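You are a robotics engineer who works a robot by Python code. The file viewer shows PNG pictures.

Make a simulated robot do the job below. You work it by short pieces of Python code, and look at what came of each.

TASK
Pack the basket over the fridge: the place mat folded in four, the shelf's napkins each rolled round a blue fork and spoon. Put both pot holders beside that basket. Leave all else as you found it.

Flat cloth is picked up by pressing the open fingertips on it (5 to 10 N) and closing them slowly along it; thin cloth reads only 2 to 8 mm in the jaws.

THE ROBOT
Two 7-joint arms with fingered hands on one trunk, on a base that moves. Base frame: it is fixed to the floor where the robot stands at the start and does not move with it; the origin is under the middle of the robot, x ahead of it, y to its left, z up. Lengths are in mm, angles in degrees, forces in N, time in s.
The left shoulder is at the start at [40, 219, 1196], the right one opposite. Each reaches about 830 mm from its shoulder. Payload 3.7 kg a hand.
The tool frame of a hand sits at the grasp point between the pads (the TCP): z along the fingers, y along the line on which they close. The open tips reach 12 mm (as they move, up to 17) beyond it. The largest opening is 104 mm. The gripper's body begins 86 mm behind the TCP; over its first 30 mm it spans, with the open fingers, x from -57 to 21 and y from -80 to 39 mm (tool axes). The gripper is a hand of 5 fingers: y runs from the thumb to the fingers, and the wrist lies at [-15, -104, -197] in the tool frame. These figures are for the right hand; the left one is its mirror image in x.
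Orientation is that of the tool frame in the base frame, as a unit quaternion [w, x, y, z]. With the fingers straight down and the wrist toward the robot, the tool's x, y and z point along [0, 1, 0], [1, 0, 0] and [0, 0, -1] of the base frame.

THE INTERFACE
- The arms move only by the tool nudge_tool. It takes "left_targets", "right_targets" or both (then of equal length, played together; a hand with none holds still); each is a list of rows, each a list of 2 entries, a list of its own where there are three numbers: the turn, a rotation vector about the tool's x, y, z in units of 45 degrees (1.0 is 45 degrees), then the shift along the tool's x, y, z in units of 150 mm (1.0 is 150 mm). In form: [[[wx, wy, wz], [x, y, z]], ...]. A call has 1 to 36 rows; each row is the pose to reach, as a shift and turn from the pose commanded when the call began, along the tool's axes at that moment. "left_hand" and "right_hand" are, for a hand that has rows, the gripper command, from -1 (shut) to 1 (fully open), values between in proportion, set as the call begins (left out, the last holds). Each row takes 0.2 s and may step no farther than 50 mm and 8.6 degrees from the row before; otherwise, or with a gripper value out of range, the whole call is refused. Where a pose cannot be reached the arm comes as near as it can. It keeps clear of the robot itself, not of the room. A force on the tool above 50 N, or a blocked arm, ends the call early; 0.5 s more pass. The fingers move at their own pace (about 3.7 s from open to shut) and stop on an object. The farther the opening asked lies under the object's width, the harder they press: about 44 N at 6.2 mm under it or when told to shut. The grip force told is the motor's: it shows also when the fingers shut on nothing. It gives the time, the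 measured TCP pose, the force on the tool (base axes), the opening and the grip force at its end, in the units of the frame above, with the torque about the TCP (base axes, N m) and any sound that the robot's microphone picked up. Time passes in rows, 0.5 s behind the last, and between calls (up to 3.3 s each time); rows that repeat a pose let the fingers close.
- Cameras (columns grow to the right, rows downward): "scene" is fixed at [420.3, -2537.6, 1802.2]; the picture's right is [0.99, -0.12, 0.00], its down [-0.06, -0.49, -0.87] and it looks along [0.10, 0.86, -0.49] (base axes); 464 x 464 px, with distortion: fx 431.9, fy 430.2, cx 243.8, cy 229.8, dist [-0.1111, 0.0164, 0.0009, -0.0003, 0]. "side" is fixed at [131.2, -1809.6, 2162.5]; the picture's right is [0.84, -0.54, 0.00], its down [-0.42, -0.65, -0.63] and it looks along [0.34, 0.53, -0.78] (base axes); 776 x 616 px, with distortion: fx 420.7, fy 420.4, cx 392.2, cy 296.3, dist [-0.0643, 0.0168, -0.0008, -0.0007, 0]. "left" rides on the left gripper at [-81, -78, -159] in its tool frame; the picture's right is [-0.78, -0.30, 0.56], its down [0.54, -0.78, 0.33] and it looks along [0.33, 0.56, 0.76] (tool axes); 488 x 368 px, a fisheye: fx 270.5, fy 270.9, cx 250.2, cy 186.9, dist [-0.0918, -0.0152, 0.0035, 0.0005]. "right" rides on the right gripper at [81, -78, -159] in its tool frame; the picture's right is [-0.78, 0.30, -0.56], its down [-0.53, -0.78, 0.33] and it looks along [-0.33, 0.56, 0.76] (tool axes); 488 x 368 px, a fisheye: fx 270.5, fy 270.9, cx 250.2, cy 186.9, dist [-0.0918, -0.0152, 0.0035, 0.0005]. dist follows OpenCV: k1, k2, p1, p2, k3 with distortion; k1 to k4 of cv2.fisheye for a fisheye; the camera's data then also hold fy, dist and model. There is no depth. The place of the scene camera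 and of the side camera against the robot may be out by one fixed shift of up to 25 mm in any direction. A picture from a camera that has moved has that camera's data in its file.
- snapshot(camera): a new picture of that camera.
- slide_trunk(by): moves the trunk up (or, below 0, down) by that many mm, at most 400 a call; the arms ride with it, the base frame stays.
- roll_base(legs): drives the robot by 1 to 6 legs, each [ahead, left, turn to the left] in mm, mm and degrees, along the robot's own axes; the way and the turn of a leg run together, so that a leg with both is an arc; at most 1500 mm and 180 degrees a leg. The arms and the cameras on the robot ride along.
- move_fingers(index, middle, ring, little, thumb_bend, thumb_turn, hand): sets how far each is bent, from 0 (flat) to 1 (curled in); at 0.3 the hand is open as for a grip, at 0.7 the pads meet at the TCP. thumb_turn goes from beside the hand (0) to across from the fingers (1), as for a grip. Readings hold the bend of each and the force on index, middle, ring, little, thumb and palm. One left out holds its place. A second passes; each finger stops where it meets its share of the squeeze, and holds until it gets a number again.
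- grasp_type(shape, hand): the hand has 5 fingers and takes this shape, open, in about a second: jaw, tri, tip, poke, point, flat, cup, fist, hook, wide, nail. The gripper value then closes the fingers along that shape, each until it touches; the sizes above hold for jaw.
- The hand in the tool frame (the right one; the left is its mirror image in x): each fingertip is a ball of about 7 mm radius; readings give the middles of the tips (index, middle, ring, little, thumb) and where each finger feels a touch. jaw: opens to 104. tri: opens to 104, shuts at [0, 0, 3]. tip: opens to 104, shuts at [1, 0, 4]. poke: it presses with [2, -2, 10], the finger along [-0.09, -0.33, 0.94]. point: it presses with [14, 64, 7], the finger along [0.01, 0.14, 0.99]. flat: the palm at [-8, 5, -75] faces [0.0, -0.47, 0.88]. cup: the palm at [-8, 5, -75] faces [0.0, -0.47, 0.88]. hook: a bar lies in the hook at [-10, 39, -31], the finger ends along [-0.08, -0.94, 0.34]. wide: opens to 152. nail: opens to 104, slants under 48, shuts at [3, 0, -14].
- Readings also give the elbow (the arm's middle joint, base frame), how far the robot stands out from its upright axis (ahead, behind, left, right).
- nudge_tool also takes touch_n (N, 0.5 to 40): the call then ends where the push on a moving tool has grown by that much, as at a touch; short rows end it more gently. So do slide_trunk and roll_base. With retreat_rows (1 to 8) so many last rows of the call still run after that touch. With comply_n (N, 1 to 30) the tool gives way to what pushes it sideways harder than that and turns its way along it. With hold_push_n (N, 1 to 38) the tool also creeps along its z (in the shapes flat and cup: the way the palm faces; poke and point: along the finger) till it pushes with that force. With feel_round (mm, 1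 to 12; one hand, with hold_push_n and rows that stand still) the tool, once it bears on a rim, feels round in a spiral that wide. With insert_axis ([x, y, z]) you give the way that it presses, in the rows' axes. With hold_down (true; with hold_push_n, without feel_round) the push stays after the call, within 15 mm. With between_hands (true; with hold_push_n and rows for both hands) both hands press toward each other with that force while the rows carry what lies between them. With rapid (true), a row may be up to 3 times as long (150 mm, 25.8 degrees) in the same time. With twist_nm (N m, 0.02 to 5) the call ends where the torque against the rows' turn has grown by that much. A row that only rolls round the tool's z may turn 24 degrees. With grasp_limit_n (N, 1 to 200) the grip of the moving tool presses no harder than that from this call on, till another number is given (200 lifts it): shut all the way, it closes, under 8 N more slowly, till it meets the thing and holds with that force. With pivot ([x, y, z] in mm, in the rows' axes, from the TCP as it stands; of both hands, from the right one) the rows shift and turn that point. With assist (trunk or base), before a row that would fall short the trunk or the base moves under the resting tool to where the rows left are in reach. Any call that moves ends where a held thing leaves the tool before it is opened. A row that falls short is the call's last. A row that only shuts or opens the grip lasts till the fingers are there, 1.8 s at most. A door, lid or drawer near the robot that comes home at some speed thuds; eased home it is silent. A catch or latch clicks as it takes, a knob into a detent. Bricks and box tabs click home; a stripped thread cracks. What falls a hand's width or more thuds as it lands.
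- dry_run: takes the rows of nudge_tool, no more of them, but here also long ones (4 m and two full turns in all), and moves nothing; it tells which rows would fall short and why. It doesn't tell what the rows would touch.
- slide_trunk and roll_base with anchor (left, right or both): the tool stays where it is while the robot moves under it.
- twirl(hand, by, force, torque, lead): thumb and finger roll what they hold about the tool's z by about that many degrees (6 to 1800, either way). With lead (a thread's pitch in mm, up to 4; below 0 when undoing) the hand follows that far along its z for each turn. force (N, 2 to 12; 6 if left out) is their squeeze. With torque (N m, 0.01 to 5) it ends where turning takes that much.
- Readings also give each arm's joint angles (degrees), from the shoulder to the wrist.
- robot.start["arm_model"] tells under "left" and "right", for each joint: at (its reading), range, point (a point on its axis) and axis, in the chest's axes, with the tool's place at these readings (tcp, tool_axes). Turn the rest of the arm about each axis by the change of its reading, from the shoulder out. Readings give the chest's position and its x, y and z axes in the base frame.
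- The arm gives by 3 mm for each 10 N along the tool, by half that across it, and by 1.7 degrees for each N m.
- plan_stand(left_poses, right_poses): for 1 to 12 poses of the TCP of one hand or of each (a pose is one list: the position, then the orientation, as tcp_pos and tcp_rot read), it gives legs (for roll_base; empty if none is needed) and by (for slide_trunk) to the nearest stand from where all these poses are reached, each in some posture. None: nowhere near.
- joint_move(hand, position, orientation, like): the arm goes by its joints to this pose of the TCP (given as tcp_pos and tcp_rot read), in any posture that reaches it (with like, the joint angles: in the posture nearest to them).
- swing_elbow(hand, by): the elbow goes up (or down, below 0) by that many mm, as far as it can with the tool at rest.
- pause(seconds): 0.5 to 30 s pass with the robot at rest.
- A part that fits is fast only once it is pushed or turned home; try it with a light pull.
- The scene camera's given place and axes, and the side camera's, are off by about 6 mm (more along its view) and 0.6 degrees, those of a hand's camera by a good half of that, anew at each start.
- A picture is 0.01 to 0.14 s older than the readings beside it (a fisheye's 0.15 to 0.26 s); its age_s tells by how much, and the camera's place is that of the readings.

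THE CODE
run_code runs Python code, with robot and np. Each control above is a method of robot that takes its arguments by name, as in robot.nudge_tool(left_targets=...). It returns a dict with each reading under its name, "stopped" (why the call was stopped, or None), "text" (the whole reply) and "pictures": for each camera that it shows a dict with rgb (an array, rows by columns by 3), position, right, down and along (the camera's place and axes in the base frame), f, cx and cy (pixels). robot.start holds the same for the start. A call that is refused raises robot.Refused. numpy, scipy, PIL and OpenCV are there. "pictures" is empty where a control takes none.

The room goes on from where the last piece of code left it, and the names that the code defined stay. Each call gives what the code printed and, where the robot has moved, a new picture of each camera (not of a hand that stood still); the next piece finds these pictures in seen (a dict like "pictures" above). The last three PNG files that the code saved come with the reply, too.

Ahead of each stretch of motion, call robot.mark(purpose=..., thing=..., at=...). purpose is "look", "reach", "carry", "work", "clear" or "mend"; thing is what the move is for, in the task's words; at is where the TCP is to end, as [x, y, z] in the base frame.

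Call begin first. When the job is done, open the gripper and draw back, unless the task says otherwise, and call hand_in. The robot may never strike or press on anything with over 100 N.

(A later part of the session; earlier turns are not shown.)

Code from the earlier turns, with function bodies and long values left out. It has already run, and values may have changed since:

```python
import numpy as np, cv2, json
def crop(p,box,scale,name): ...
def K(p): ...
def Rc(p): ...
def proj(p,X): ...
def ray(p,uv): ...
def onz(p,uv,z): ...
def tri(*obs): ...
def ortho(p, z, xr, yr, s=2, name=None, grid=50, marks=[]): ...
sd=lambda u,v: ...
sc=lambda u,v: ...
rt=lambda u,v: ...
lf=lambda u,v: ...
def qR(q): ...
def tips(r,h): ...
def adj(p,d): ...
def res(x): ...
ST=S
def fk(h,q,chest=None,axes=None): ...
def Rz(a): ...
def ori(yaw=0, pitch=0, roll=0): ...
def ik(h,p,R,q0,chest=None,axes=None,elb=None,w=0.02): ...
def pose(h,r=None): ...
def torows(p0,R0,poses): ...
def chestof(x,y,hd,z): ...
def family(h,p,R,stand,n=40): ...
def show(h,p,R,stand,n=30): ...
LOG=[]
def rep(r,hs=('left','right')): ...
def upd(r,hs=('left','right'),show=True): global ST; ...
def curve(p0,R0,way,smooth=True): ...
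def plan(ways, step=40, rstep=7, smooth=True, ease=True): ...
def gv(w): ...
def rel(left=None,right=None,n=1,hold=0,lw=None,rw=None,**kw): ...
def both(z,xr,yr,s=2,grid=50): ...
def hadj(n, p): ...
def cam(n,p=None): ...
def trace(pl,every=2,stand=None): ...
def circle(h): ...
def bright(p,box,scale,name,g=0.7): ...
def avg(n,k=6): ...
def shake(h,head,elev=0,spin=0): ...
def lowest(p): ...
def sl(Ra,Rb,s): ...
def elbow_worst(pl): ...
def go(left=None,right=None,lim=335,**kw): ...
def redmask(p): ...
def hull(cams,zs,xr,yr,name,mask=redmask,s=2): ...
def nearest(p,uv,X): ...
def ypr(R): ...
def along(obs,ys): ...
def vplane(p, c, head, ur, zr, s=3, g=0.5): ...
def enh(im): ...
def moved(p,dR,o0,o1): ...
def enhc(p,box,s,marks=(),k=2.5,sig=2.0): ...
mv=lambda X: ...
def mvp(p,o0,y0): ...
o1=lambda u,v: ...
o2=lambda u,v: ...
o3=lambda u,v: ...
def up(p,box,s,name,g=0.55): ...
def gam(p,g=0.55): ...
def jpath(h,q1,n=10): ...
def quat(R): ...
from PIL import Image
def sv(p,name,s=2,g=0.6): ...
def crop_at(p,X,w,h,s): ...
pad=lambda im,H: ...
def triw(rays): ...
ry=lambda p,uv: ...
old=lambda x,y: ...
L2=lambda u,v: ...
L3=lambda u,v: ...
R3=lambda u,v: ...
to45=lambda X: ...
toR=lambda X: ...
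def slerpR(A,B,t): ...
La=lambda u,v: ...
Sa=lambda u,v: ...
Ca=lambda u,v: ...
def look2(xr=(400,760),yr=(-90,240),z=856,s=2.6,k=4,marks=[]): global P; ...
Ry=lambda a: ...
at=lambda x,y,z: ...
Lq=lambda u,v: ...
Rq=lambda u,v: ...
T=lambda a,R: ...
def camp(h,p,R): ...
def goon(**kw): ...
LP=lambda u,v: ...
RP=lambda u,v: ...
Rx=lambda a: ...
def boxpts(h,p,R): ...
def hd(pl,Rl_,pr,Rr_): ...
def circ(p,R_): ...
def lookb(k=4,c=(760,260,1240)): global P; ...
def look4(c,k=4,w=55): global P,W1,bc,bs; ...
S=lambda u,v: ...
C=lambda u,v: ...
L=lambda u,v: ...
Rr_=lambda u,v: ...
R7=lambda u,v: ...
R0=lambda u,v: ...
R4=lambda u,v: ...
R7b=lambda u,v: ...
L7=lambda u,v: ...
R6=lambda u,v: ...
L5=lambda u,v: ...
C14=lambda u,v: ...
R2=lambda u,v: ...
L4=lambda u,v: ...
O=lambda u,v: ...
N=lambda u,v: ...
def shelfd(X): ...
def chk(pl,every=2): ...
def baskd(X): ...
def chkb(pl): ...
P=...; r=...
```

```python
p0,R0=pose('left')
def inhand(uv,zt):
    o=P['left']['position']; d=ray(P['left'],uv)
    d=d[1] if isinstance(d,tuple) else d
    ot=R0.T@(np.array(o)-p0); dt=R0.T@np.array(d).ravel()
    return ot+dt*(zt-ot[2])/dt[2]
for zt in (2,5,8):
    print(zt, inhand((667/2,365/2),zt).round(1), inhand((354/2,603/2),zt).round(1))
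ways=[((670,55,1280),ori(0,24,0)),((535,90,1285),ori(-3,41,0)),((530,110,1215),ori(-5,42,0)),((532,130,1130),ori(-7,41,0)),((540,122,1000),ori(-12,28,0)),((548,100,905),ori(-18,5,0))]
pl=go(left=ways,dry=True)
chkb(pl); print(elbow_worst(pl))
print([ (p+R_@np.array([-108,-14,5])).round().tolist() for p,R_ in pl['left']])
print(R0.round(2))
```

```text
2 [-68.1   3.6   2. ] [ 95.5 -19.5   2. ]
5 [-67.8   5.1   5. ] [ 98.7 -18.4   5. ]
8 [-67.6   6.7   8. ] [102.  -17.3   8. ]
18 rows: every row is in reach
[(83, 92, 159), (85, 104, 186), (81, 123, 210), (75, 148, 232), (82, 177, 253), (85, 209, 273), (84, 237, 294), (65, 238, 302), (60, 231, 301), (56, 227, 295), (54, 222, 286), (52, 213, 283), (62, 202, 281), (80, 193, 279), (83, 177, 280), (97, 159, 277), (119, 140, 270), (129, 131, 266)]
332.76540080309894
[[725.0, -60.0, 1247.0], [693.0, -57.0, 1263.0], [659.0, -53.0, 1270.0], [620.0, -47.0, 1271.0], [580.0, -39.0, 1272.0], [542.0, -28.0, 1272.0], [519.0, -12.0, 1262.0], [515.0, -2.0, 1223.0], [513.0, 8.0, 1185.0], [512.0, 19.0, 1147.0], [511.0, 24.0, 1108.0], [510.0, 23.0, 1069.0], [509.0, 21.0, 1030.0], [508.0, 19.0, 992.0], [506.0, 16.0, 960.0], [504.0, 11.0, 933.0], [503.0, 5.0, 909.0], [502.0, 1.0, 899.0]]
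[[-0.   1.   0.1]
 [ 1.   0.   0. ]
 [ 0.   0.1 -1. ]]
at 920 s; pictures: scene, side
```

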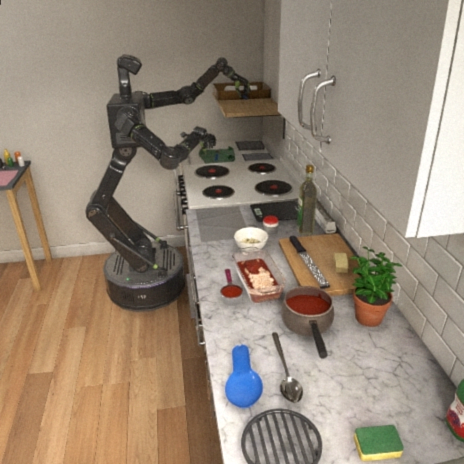

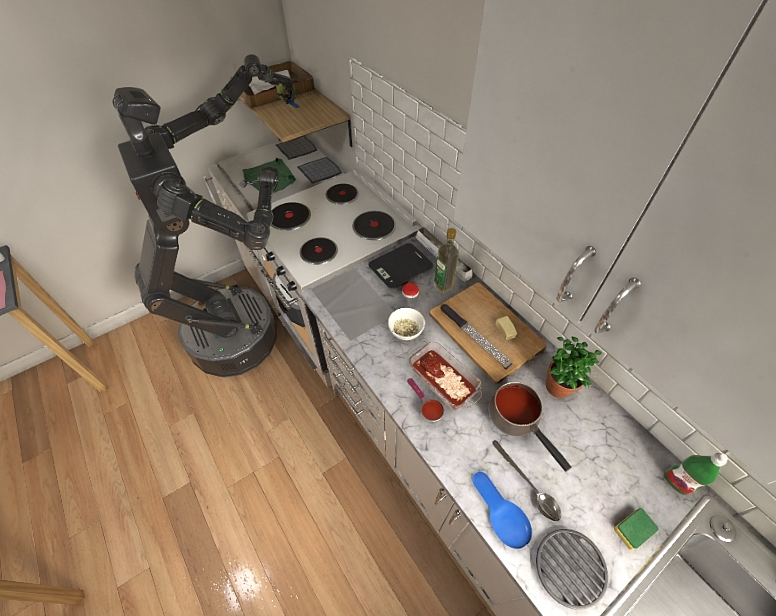

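```python
ways=[((670,55,1280),ori(0,24,0)),((535,90,1285),ori(-3,41,0)),((530,110,1215),ori(-5,42,0)),((532,130,1130),ori(-7,41,0)),((540,118,1000),ori(-12,27,0)),((546,96,892),ori(-17,4,0))]
r=go(left=ways,step=36)
look2((440,720),(-70,260),857,2.4)
sv(P['left'],'l.png',2,0.7)
```

```text
Traceback (most recent call last):
  File "code350", line 2, in <module>
    r=go(left=ways,step=36)
  File "code66", line 18, in go
    if y>lim: raise Exception('left elbow may reach y=%d'%y)
              ^^^^^^^^^^^^^^^^^^^^^^^^^^^^^^^^^^^^^^^^^^^^^^
Exception: left elbow may reach y=335
at 920 s; pictures: none, as the robot has not moved
```

```python
for w in ([((670,55,1280),ori(0,24,0)),((540,90,1285),ori(-3,38,0)),((533,110,1215),ori(-3,38,0)),((535,130,1130),ori(-4,37,0)),((541,118,1000),ori(-9,24,0)),((546,96,892),ori(-17,4,0))],
          [((670,50,1280),ori(0,24,0)),((540,75,1285),ori(0,38,0)),((533,90,1215),ori(0,38,0)),((535,105,1130),ori(-2,37,0)),((541,105,1000),ori(-9,24,0)),((546,96,892),ori(-17,4,0))]):
    pl=go(left=w,dry=True,step=36); chkb(pl); print(elbow_worst(pl), [int(circ(p,R_)[0]) for p,R_ in pl['left']])
```

```text
19 rows: every row is in reach
[(82, 92, 159), (85, 104, 185), (82, 122, 209), (75, 144, 228), (80, 168, 246), (81, 194, 264), (87, 224, 285), (67, 233, 297), (59, 230, 303), (56, 223, 306), (53, 219, 303), (49, 214, 298), (49, 205, 295), (56, 195, 292), (72, 186, 288), (77, 173, 287), (96, 156, 282), (127, 142, 274), (137, 136, 269)]
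342.49189370325905 [211, 248, 280, 303, 323, 342, 361, 369, 374, 378, 380, 380, 379, 377, 374, 369, 362, 351, 345]
19 rows: every row is in reach
[(82, 92, 158), (87, 104, 184), (86, 123, 206), (82, 143, 223), (88, 166, 238), (88, 190, 253), (95, 215, 271), (77, 230, 285), (69, 234, 296), (61, 229, 306), (56, 223, 311), (51, 216, 312), (51, 207, 313), (58, 196, 314), (73, 187, 313), (78, 173, 313), (97, 157, 308), (127, 142, 299), (137, 136, 294)]
352.93593818500767 [210, 247, 277, 298, 316, 333, 350, 359, 365, 370, 373, 374, 374, 372, 370, 366, 360, 351, 345]
at 920 s; pictures: scene, side
```

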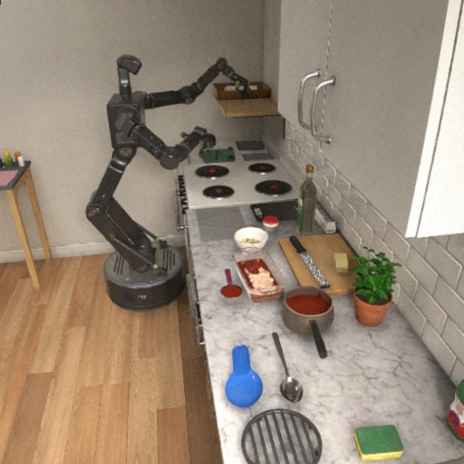

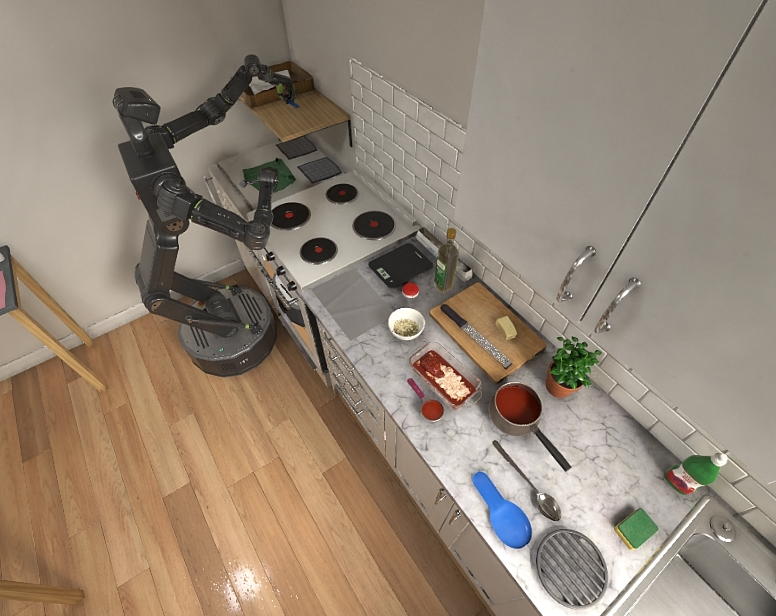

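```python
for w in ([((670,55,1280),ori(0,26,0)),((538,90,1285),ori(-3,46,0)),((533,110,1215),ori(-5,48,0)),((535,130,1130),ori(-7,46,0)),((541,118,1000),ori(-12,31,0)),((546,96,892),ori(-17,4,0))],
          [((670,55,1280),ori(0,28,0)),((538,90,1285),ori(-3,50,0)),((533,110,1215),ori(-5,52,0)),((535,125,1130),ori(-7,48,0)),((541,118,1000),ori(-12,31,0)),((546,96,892),ori(-17,4,0))]):
    pl=go(left=w,dry=True,step=36); chkb(pl); print(elbow_worst(pl), [int(circ(p,R_)[1]) for p,R_ in pl['left']])
```

```text
20 rows: every row is in reach
[(82, 91, 158), (85, 102, 184), (82, 119, 207), (75, 141, 229), (76, 168, 248), (82, 197, 268), (90, 230, 288), (77, 241, 302), (64, 235, 306), (60, 230, 306), (56, 230, 299), (55, 226, 292), (53, 218, 292), (61, 211, 291), (78, 203, 290), (85, 193, 291), (92, 177, 291), (109, 161, 286), (132, 144, 278), (137, 136, 273)]
339.0015607798547 [535, 490, 443, 395, 352, 310, 267, 247, 236, 235, 241, 249, 260, 273, 288, 305, 322, 341, 362, 373]
21 rows: every row is in reach
[(81, 90, 157), (85, 99, 180), (83, 113, 202), (77, 133, 224), (73, 159, 244), (82, 186, 263), (85, 217, 282), (92, 243, 300), (73, 239, 310), (65, 230, 317), (61, 230, 319), (57, 231, 311), (57, 226, 308), (55, 219, 310), (64, 211, 311), (82, 203, 312), (86, 191, 314), (94, 176, 312), (110, 160, 305), (132, 144, 295), (137, 136, 289)]
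349.8242732870172 [537, 496, 453, 407, 362, 320, 279, 247, 234, 229, 232, 240, 249, 261, 275, 290, 307, 324, 342, 362, 373]
at 920 s; pictures: scene, side
```

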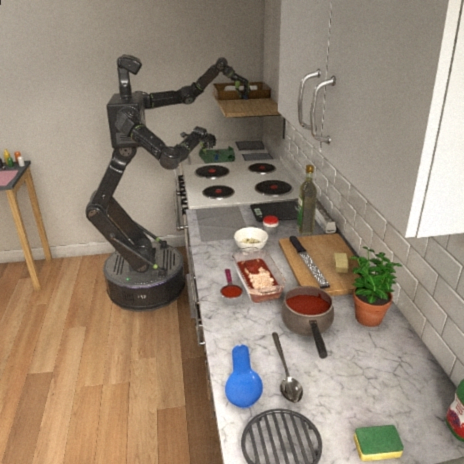

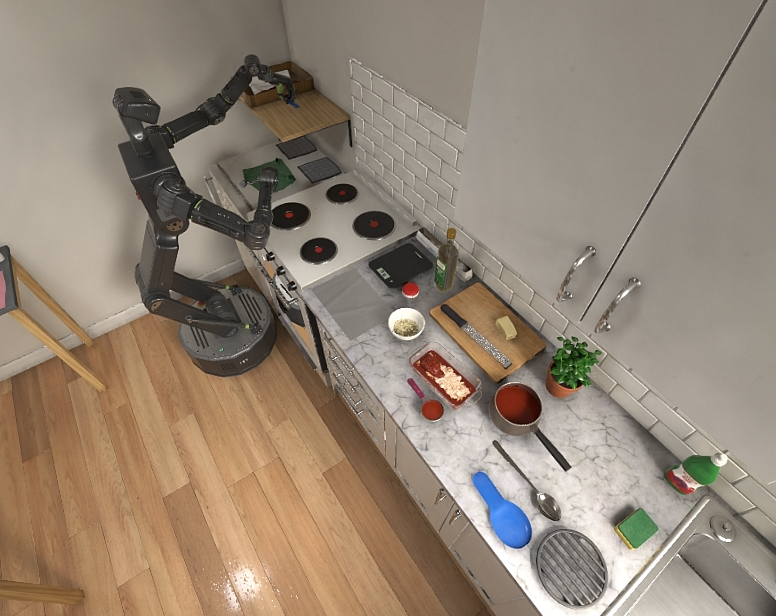

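```python
for r in LOG[-22:]:
    if 'left_tcp_pos' in r:
        print(r.get('time'), np.round(r['left_tcp_pos']), [k for k in r if 'elbow' in k and 'left' in k] and np.round(r[[k for k in r if 'elbow' in k and 'left' in k][0]]), np.round(r['left_joint angles']))
for w in ([((670,55,1280),ori(0,24,0)),((540,95,1285),ori(-5,42,0)),((535,120,1215),ori(-8,43,0)),((537,135,1130),ori(-10,41,0)),((542,122,1000),ori(-13,28,0)),((546,96,892),ori(-17,4,0))],
          [((670,55,1280),ori(0,24,0)),((544,95,1285),ori(-8,42,0)),((540,120,1215),ori(-12,43,0)),((540,135,1130),ori(-14,41,0)),((542,122,1000),ori(-15,28,0)),((546,96,892),ori(-17,4,0))]):
    pl=go(left=w,dry=True,step=36); chkb(pl); print(elbow_worst(pl), [int(circ(p,R_)[1]) for p,R_ in pl['left']]); print([ (p+R_@np.array([108,-17,5])).round().tolist() for p,R_ in pl['left']][4:13])
```

```text
None [421.  -6. 924.] [ 59. 148. 922.] [-12.  14.  15. 121.  73. -75.  15.]
None [421.  -6. 924.] [ 60. 148. 922.] [-12.  14.  15. 121.  73. -75.  16.]
None [ 448.  167. 1128.] [110. 269. 983.] [ -2.  38.  44. 138.  73. -81.  32.]
None [ 445.  169. 1132.] [115. 276. 987.] [ -1.  39.  44. 139.  72. -83.  34.]
None [673. 203. 883.] [220. 208. 968.] [ 20.  26.   8.  77.  60. -48. -22.]
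None [681. 204. 883.] [228. 207. 971.] [ 22.  26.   7.  75.  59. -48. -23.]
None [681. 204. 884.] [228. 208. 972.] [ 22.  26.   7.  75.  59. -48. -23.]
None [641. 215. 960.] [200. 234. 975.] [ 17.  32.  11.  94.  52. -58. -10.]
None [ 683.  -98. 1241.] [ 416.   91. 1276.] [ 96.   7. -39.  40.  80. -97. -59.]
None [ 690. -102. 1215.] [ 417.   75. 1278.] [ 97.   4. -40.  32.  79. -97. -64.]
None [ 692. -101. 1205.] [ 418.   80. 1266.] [ 94.   5. -40.  35.  79. -96. -63.]
None [ 692. -101. 1205.] [ 418.   80. 1267.] [ 95.   5. -40.  35.  79. -96. -63.]
None [ 686. -101. 1230.] [ 416.   77. 1283.] [ 98.   4. -39.  34.  79. -98. -62.]
None [ 530.   80. 1291.] [ 287.  311. 1143.] [ 61.  52. -12. 134.  50. -88.  34.]
None [579.  72. 895.] [243. 201. 974.] [ 26.  27. -29. 109.   7. -88.  29.]
None [579.  67. 873.] [235. 202. 970.] [ 24.  27. -28. 107.  11. -84.  27.]
None [579.  67. 873.] [237. 203. 971.] [ 24.  28. -28. 106.  12. -84.  27.]
None [560.  95. 935.] [191. 246. 979.] [ 16.  36. -17. 121.  18. -77.  28.]
None [ 768.   46. 1239.] [ 413.  127. 1259.] [ 94.  14. -39.  46.  36. -88.  18.]
None [ 775.   47. 1204.] [ 415.  118. 1253.] [ 92.  12. -39.  41.  36. -86.  16.]
None [ 774.   47. 1204.] [ 415.  119. 1252.] [ 92.  12. -39.  41.  36. -86.  16.]
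None [ 749.   48. 1245.] [ 410.  145. 1242.] [ 90.  17. -37.  58.  35. -92.  21.]
20 rows: every row is in reach
[(82, 92, 158), (85, 104, 184), (82, 121, 208), (75, 142, 229), (76, 167, 248), (79, 194, 267), (85, 225, 288), (70, 235, 301), (55, 229, 302), (52, 223, 297), (49, 220, 290), (47, 216, 281), (44, 209, 277), (51, 201, 273), (67, 194, 269), (77, 187, 266), (85, 172, 265), (104, 157, 260), (130, 143, 253), (137, 136, 248)]
332.42122249613004 [534, 489, 442, 398, 358, 319, 281, 266, 257, 254, 257, 262, 270, 280, 292, 305, 322, 341, 362, 373]
[[599.0, 176.0, 1270.0], [569.0, 185.0, 1270.0], [542.0, 199.0, 1270.0], [540.0, 215.0, 1249.0], [540.0, 224.0, 1216.0], [542.0, 232.0, 1183.0], [544.0, 240.0, 1150.0], [546.0, 243.0, 1116.0], [548.0, 242.0, 1082.0]]
19 rows: every row is in reach
[(82, 92, 159), (85, 105, 186), (81, 124, 211), (73, 146, 233), (76, 173, 254), (79, 203, 276), (80, 229, 295), (55, 225, 299), (45, 217, 295), (43, 212, 288), (41, 210, 279), (39, 205, 272), (46, 198, 267), (59, 192, 261), (75, 187, 255), (82, 173, 254), (102, 158, 249), (129, 143, 241), (137, 136, 236)]
325.0300425207334 [533, 486, 436, 391, 350, 310, 282, 272, 268, 269, 273, 278, 286, 295, 306, 322, 340, 361, 373]
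[[595.0, 178.0, 1270.0], [565.0, 190.0, 1270.0], [550.0, 206.0, 1268.0], [551.0, 219.0, 1235.0], [554.0, 228.0, 1200.0], [555.0, 236.0, 1165.0], [556.0, 241.0, 1130.0], [557.0, 242.0, 1094.0], [557.0, 239.0, 1059.0]]
at 920 s; pictures: scene, side
```

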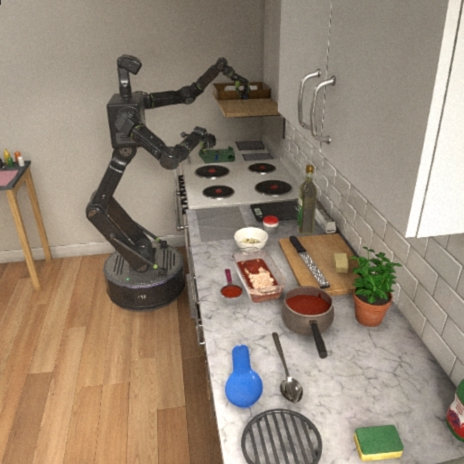

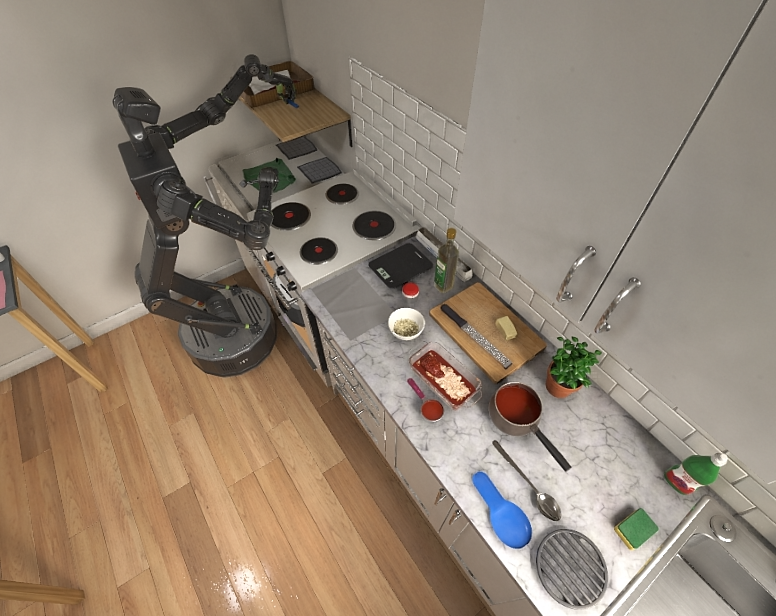

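```python
ways=[((670,50,1290),ori(0,24,0)),((542,90,1296),ori(-7,42,0)),((537,118,1215),ori(-12,43,0)),((538,135,1130),ori(-14,41,0)),((542,122,1000),ori(-15,28,0)),((546,96,892),ori(-17,4,0))]
r=go(left=ways,step=36)
look2((440,720),(-70,260),857,2.4)
sv(P['left'],'l.png',2,0.7)
```

```text
t 925.0 stopped: None
  left [548.3  95.5 889.3] ypr [-17.2   4.4   0.2] F [-0.4, -0.2, 0.4] w 9.0 g 15.3 ff [8.0, 3.8, 3.0, 0.0, 15.1, 0.0] 
      q [ 14.  38. -14. 113.  37. -71.   9.] elb [182.0, 255.0, 983.0]
  base [61.6, -153.8, -0.2] chest z 1224.2 ["left joints allow a turn about the tool's z of: [190.0, -110.0]", 'stops so far: 1']
at 925 s; pictures: scene, left, side, o.png, l.png
```

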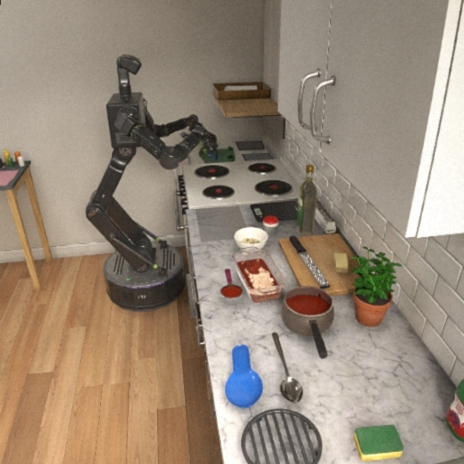

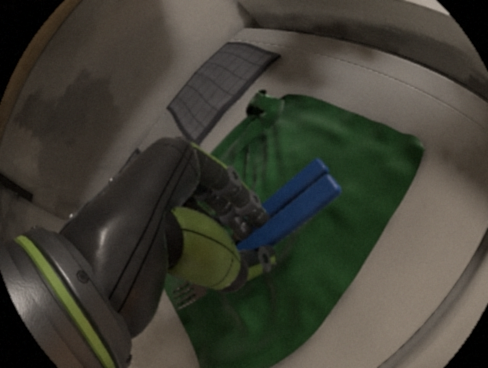

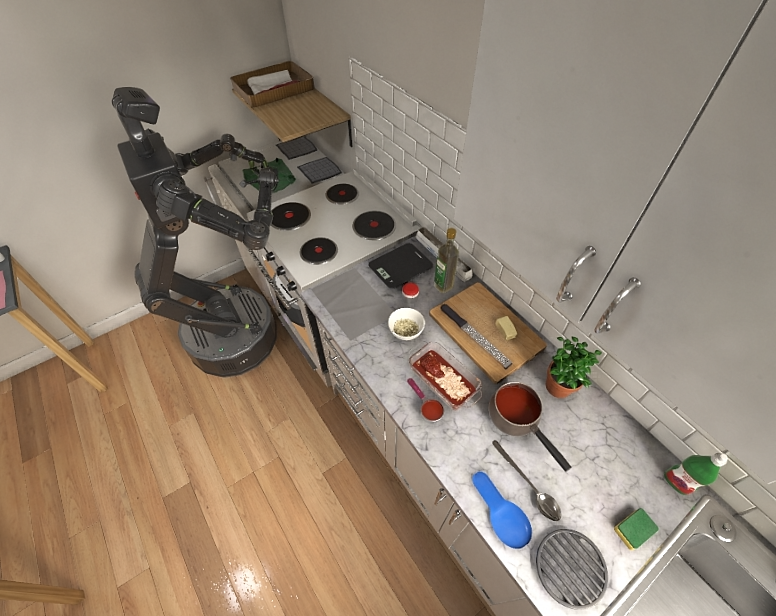

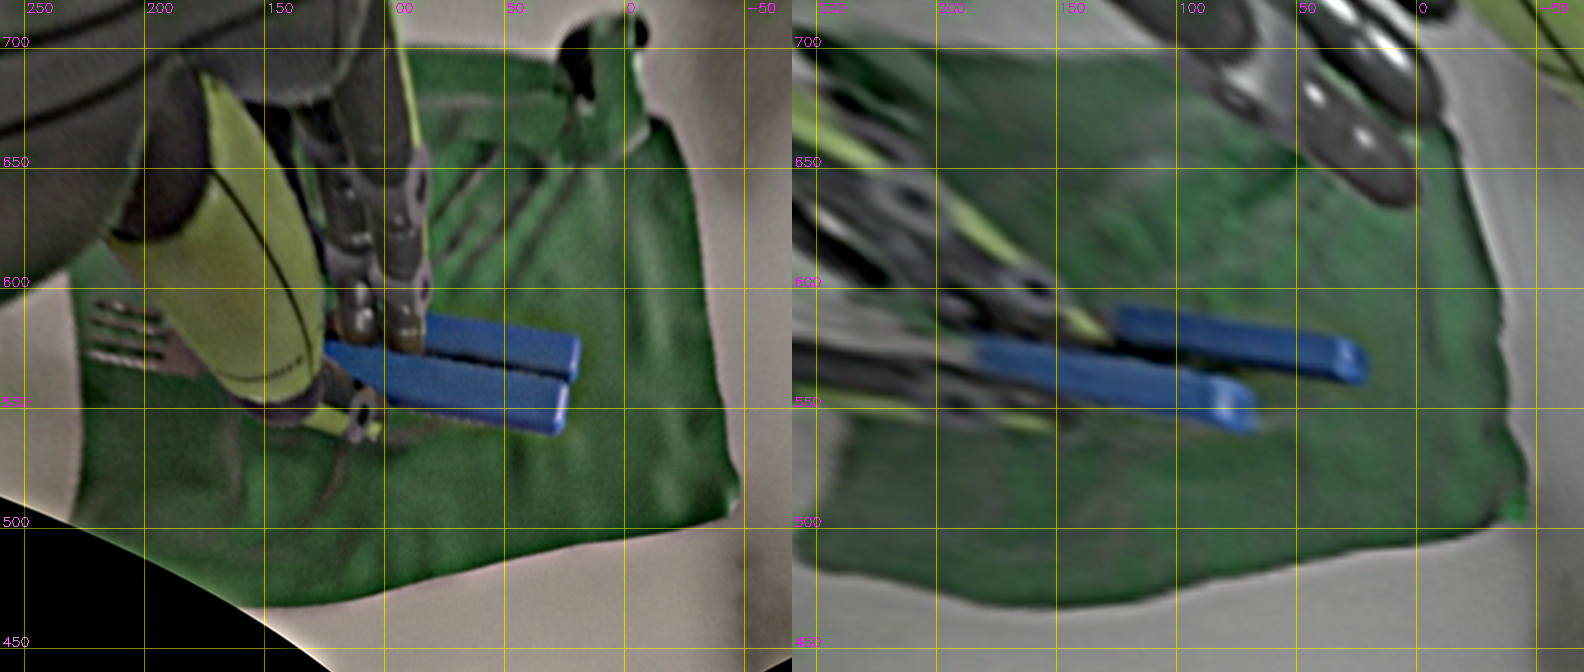

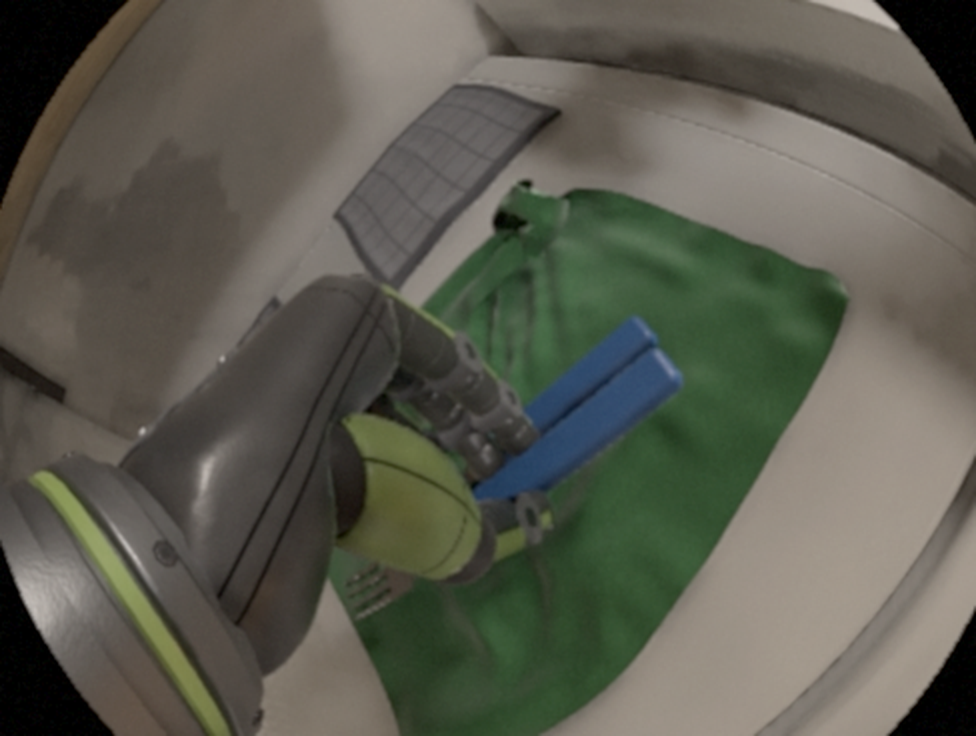

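```python
r=go(left=[((550,92.5,872),ori(-17.2,1.5,0)),((550,92,861),ori(-17.2,0.8,0))],step=14,touch_n=2.5)
print(tips(ST,'left').round(1))
look2((440,720),(-70,260),857,2.4)
```

```text
t 927.0 stopped: stopped in row 3 (left hand): the force on the tool changed by as much as was asked; the commanded pose now lies on the row's line, as far along as the tool got
  left [550.1  92.7 862.9] ypr [-17.2   0.6  -0.3] F [-0.6, -0.2, 1.2] w 7.8 g 14.7 ff [9.2, 5.6, 2.1, 0.1, 16.0, 0.1] 
      q [ 15.  36. -17. 108.  36. -71.   8.] elb [190.0, 247.0, 979.0]
  base [61.6, -153.8, -0.2] chest z 1224.2 ["left joints allow a turn about the tool's z of: [190.0, -110.0]", 'stops so far: 1', "stopped in row 3 (left hand): the force on the tool changed by as much as was asked; the commanded pose now lies on the row's line, as far along as the tool got"]
[[560.5  83.1 859.6]
 [563.   99.5 859.2]
 [565.9 116.1 862.4]
 [570.1 130.8 875. ]
 [535.9  95.7 859.7]]
at 927 s; pictures: scene, left, side, o.png
```

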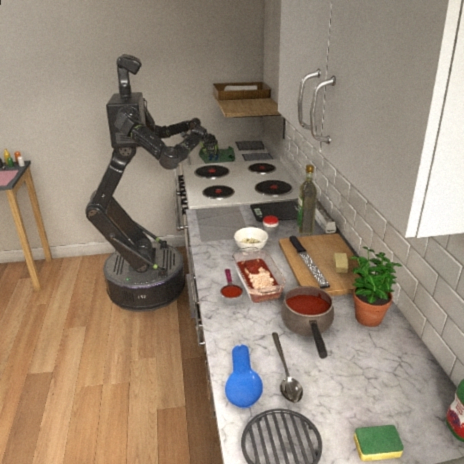

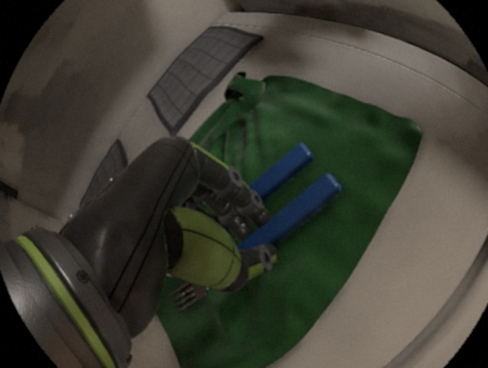

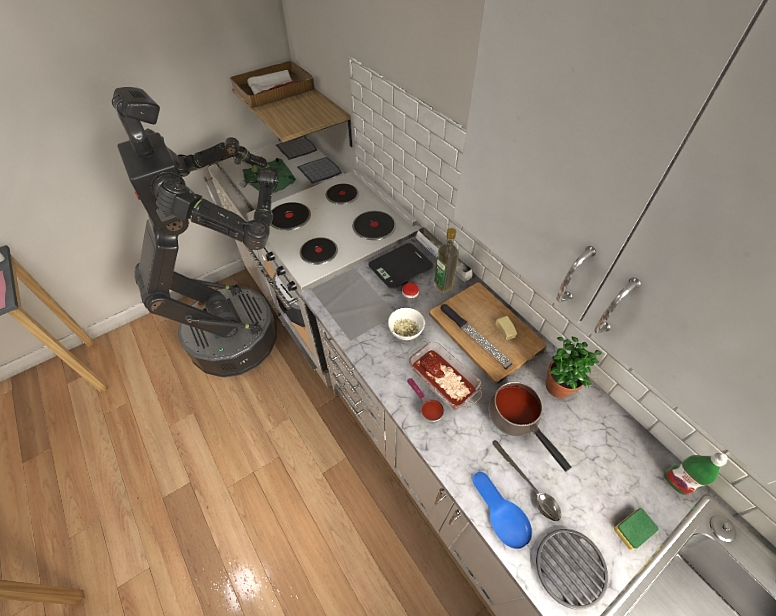

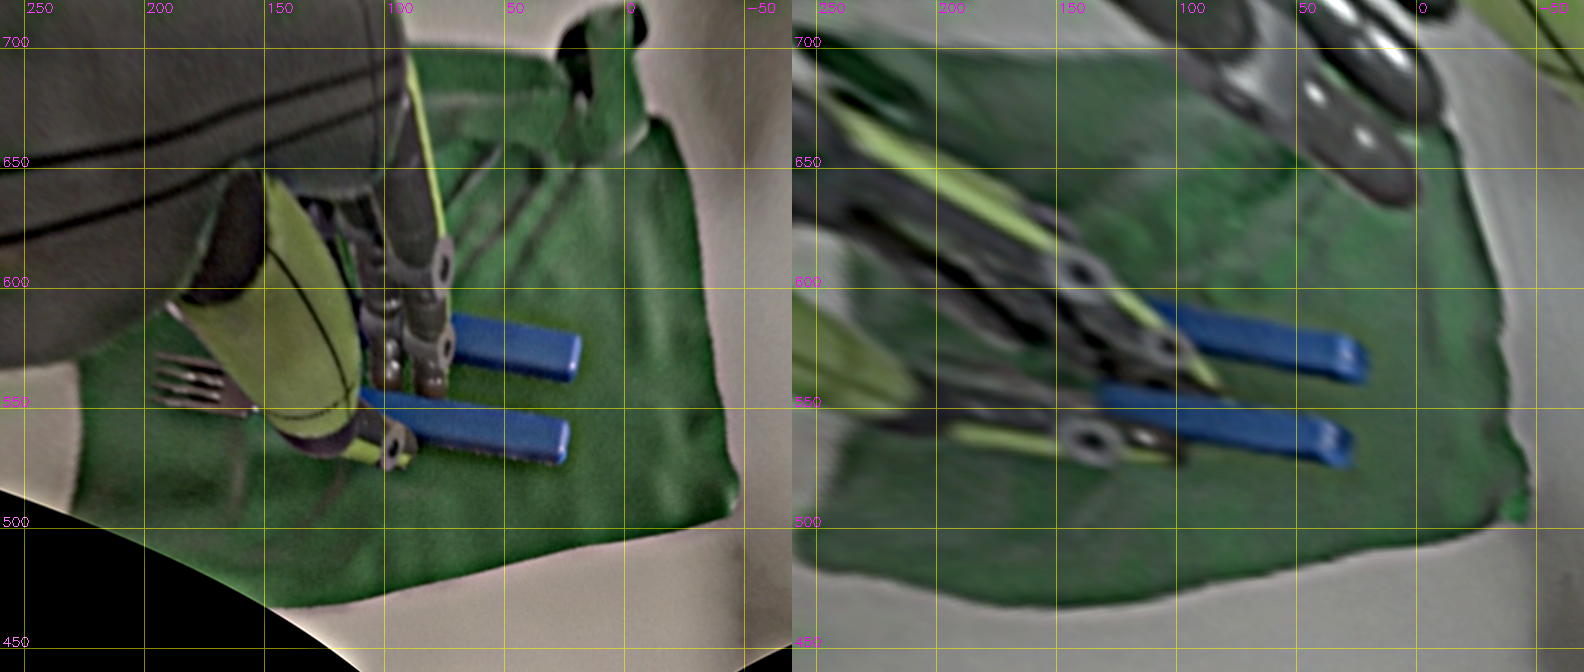

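```python
robot.mark(purpose='reach',thing='blue fork and spoon',at=[564.5,90,862])
r=rel(left=(0,0,0.5),hold=2,lw=19)
r=go(left=[((550.5,92.5,880),ori(-15,0.5,0))],step=18)
r=go(left=[((558,91,884),ori(-12,0.5,0)),((564.5,90,880),ori(-9.5,0.3,0))],step=4,lw=64,hold=3)
look2((440,720),(-70,260),857,2.4)
print(tips(ST,'left').round(1))
```

```text
t 928.4 stopped: None
  left [550.   92.  863.4] ypr [-17.2   0.6  -0.3] F [-0.4, -0.2, 0.5] w 18.5 g 0.0 ff [0.0, 0.1, 0.0, 0.0, 0.0, 0.1] 
      q [ 15.  36. -17. 108.  36. -72.   8.] elb [190.0, 247.0, 979.0]
  base [61.6, -153.8, -0.2] chest z 1224.2 ["left joints allow a turn about the tool's z of: [190.0, -110.0]", 'stops so far: 1']
t 929.1 stopped: None
  left [550.4  92.6 880.3] ypr [-15.1   0.6   0.1] F [-0.5, -0.4, 0.4] w 18.5 g 0.0 ff [0.0, 0.0, 0.0, 0.1, 0.0, 0.1] 
      q [ 17.  36. -16. 110.  35. -75.  11.] elb [196.0, 246.2, 982.2]
  base [61.6, -153.8, -0.2] chest z 1224.2 ["left joints allow a turn about the tool's z of: [190.0, -110.0]", 'stops so far: 1']
t 931.0 stopped: None
  left [564.4  90.2 879.9] ypr [-9.7  0.3  0. ] F [-0.3, -0.3, 0.6] w 64.4 g 0.1 ff [0.1, 0.0, 0.1, 0.1, 0.1, 0.0] 
      q [ 19.  33. -18. 108.  30. -77.  16.] elb [207.9, 232.9, 976.9]
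  base [61.6, -153.8, -0.2] chest z 1224.2 ["left joints allow a turn about the tool's z of: [190.0, -110.0]", 'stops so far: 1']
[[602.   77.7 875.8]
 [604.7  94.9 876.3]
 [607.8 111.4 880. ]
 [612.2 125.6 892. ]
 [525.1  96.9 877.3]]
at 931 s; pictures: scene, left, side, o.png
```

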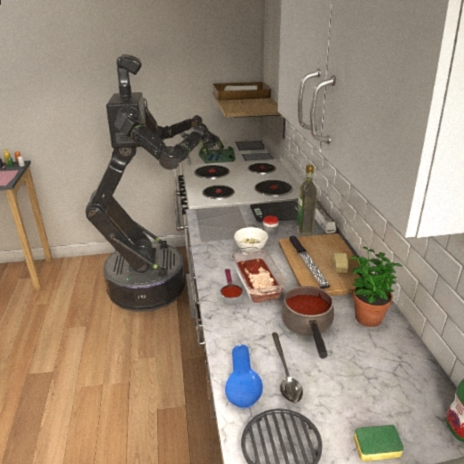

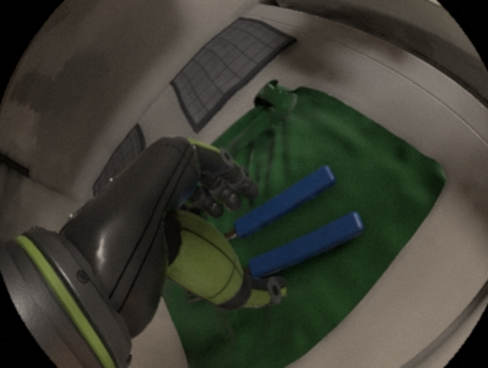

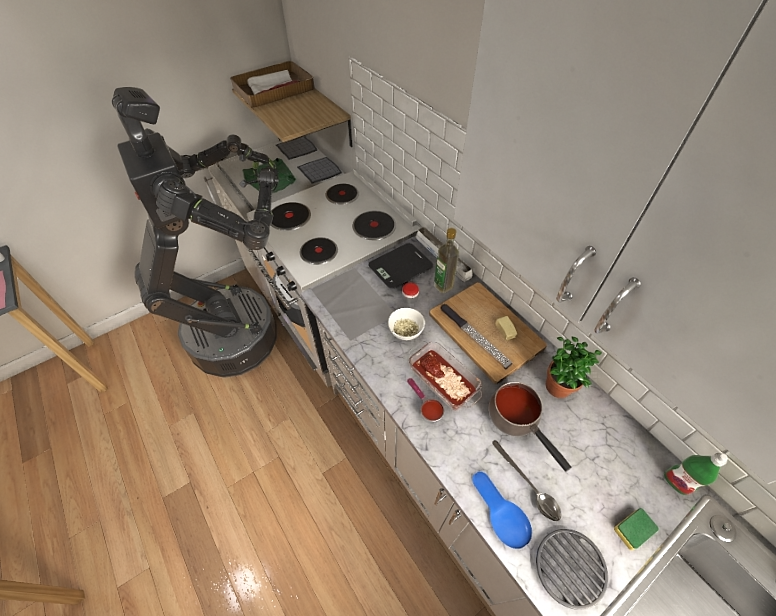

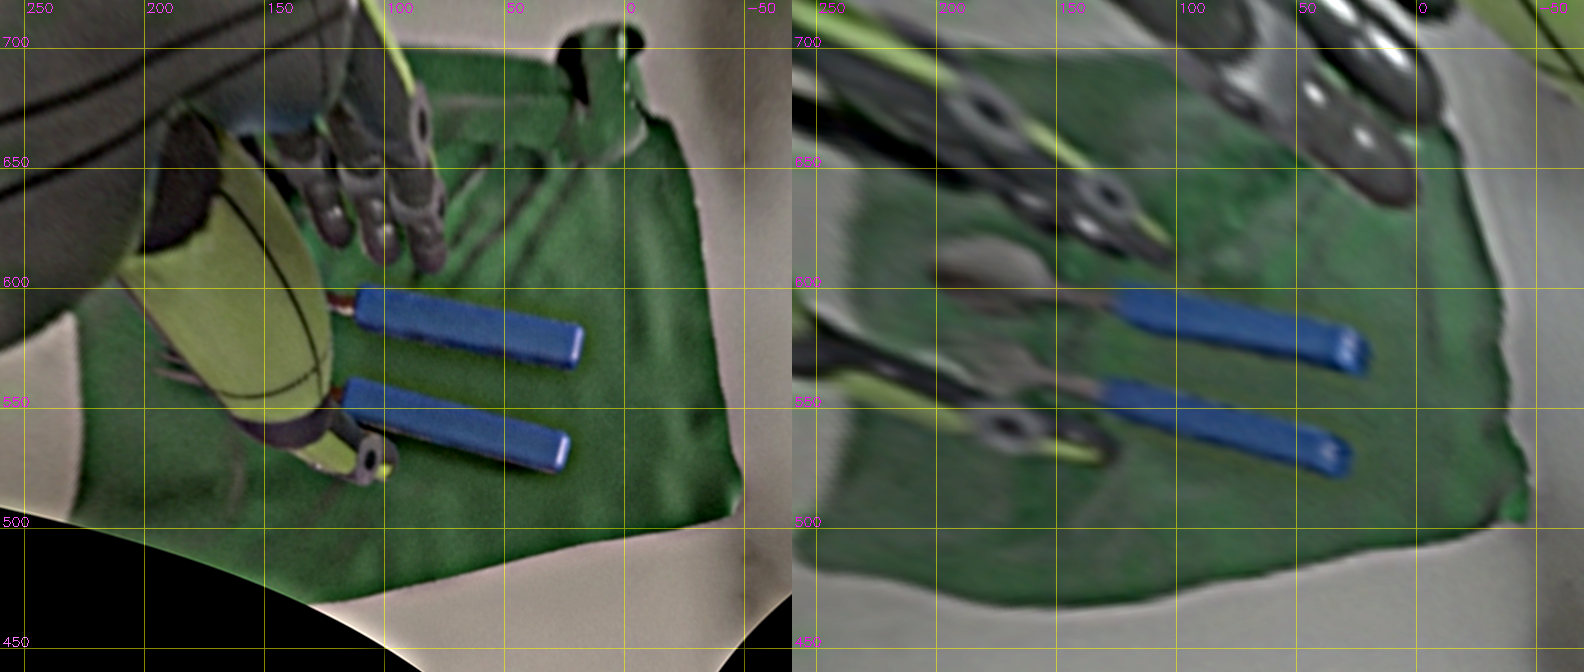

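```python
r=go(left=[((568.5,89,872),ori(-11,0.3,0)),((568.5,89,861.7),ori(-11,0.3,0))],step=12,touch_n=2.5)
print(tips(ST,'left').round(1))
```

```text
t 932.1 stopped: None
  left [568.3  89.4 861.4] ypr [-10.6   0.2   0. ] F [-0.3, -0.1, 0.9] w 64.4 g 0.0 ff [0.0, 0.0, 0.0, 0.0, 0.1, 0.0] 
      q [ 18.  33. -18. 105.  29. -74.  14.] elb [206.0, 230.1, 973.9]
  base [61.6, -153.8, -0.2] chest z 1224.2 ["left joints allow a turn about the tool's z of: [180.0, -120.0]", 'stops so far: 1']
[[605.7  76.3 857.2]
 [608.6  93.5 857.7]
 [612.  109.9 861.4]
 [616.7 124.  873.3]
 [529.1  96.7 858.9]]
at 932 s; pictures: scene, left, side
```

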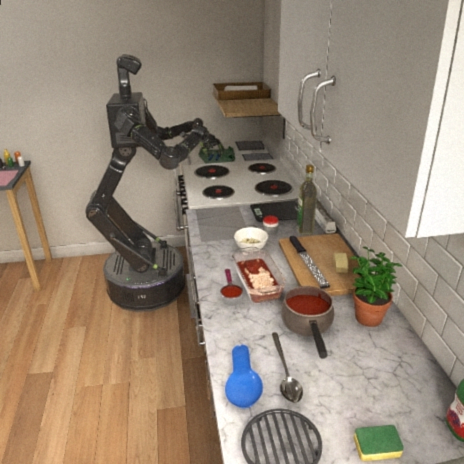

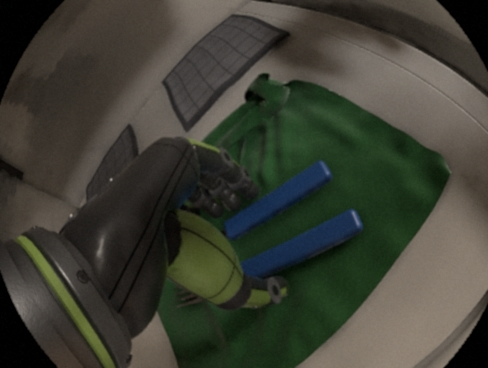

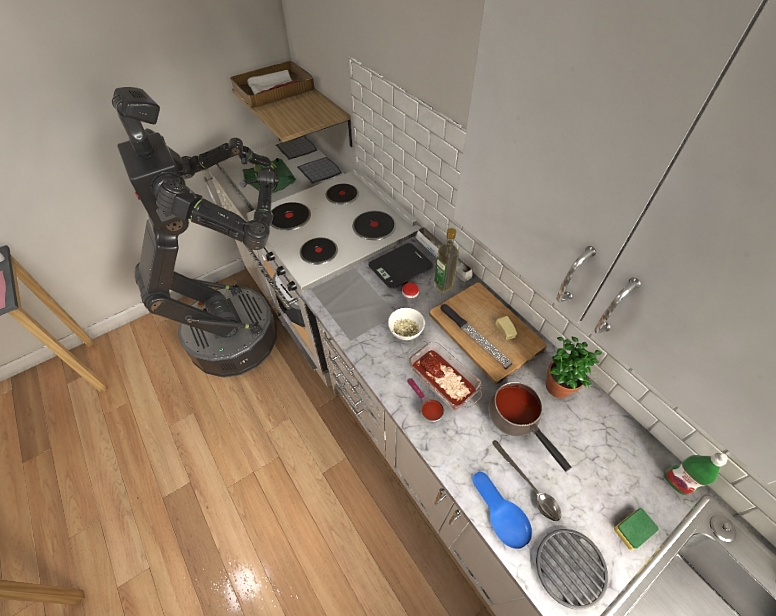

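```python
robot.mark(purpose='work',thing='blue fork and spoon',at=[572,92,862])
r=rel(left=(0,0,0.5),hold=8,lw=0,grasp_limit_n=9)
print(tips(ST,'left').round(1))
look2((440,720),(-70,260),857,2.4)
```

```text
t 935.7 stopped: None
  left [568.3  89.1 861.7] ypr [-10.6   0.2   0. ] F [-0.3, 0.1, 1.5] w 25.5 g 8.4 ff [6.2, 2.2, 1.2, 0.0, 9.9, 0.0] 
      q [ 18.  33. -18. 105.  29. -74.  14.] elb [206.0, 230.1, 973.9]
  base [61.6, -153.8, -0.2] chest z 1224.2 ["left joints allow a turn about the tool's z of: [180.0, -120.0]", 'stops so far: 1']
[[587.1  79.2 856.6]
 [589.4  96.7 858.1]
 [590.3 113.3 861.5]
 [590.9 128.2 874.9]
 [542.8  92.8 858.7]]
at 936 s; pictures: scene, left, side, o.png
```

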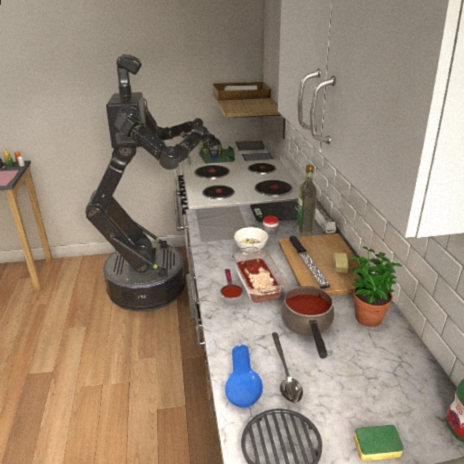

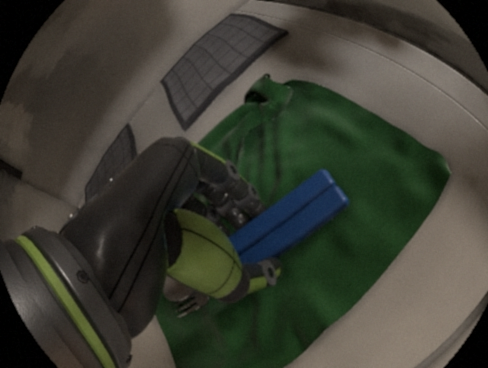

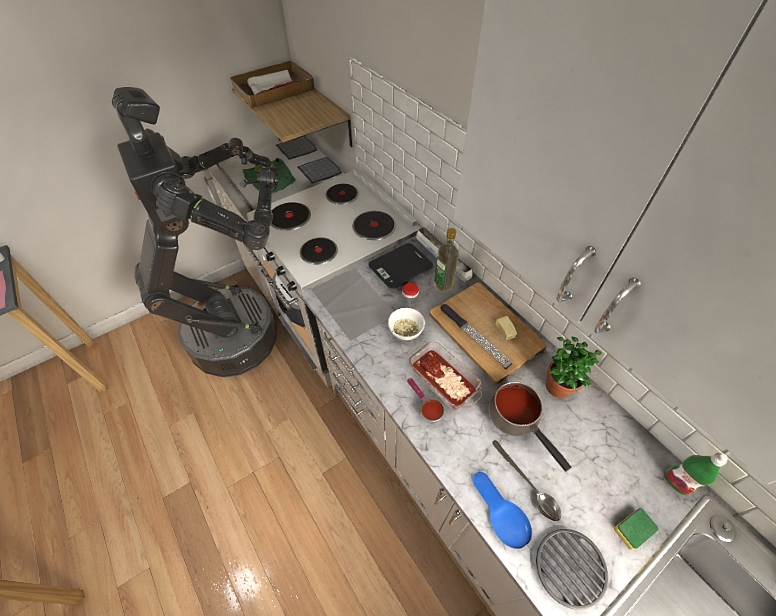

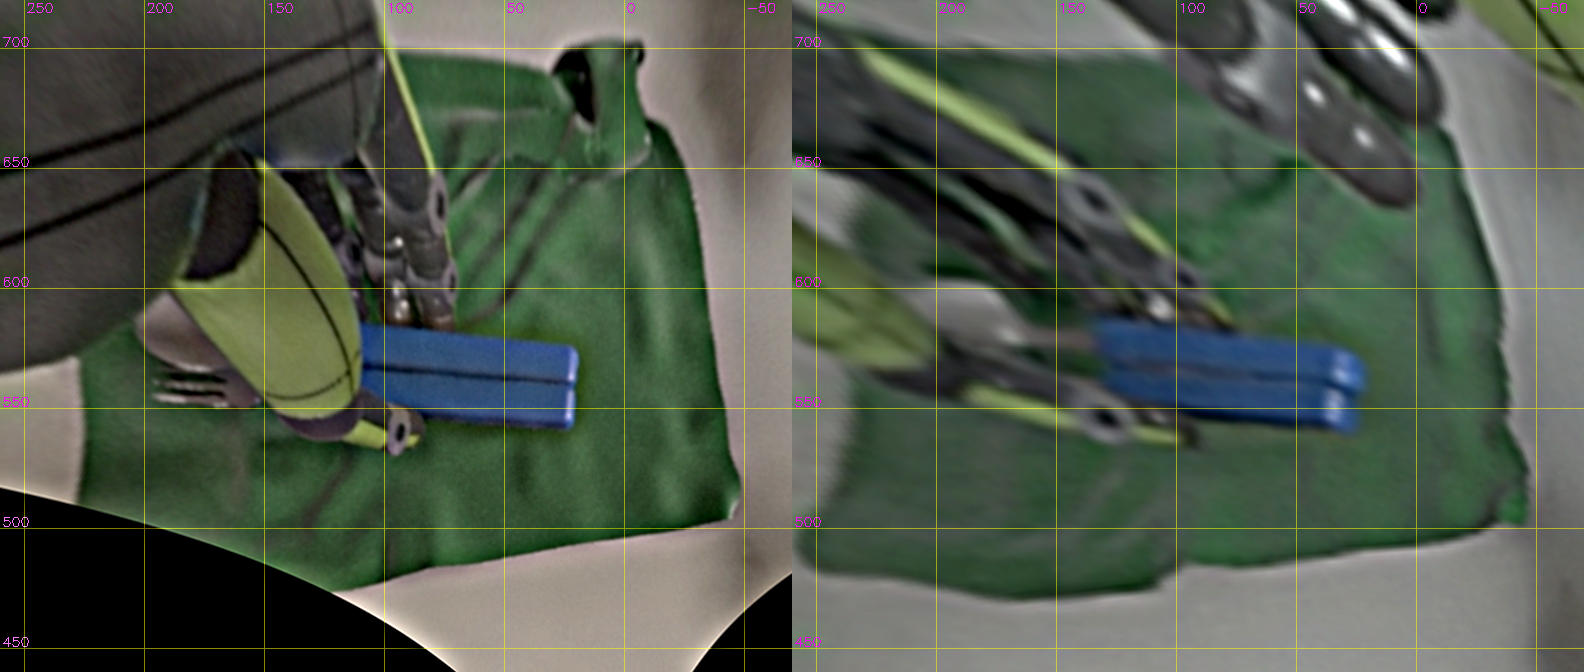

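```python
r=goon(left=[((569,87,866.5),ori(-9.5,0.3,0)),((573.5,80,866.5),ori(-4.5,0.3,0)),((574.5,78,862.2),ori(-3.3,0.3,0))],step=6,rstep=3)
look2((440,720),(-70,260),857,2.4)
```

```text
t 936.7 stopped: stopped in row 4 (left hand): the held thing left the tool; the commanded pose is now the measured one
  left [573.7  79.5 865.6] ypr [-5.2  0.4 -0.1] F [-0.5, 0.3, 0.0] w 24.4 g 9.6 ff [6.4, 2.6, 1.1, 0.0, 10.1, 0.1] 
      q [ 19.  30. -19. 106.  24. -77.  20.] elb [213.0, 216.0, 967.8]
  base [61.6, -153.8, -0.2] chest z 1224.1 ["left joints allow a turn about the tool's z of: [190.0, -110.0]", 'stops so far: 1', 'stopped in row 4 (left hand): the held thing left the tool; the commanded pose is now the measured one']
t 937.6 stopped: None
  left [574.5  78.3 861.7] ypr [-3.4  0.2 -0.1] F [-0.5, -0.3, 0.4] w 24.1 g 8.7 ff [6.3, 2.8, 0.9, 0.0, 10.2, 0.0] 
      q [ 19.  29. -19. 106.  22. -77.  22.] elb [213.2, 211.0, 965.8]
  base [61.6, -153.8, -0.2] chest z 1224.2 ["left joints allow a turn about the tool's z of: [190.0, -110.0]", 'stops so far: 1']
at 938 s; pictures: scene, left, side, o.png
```

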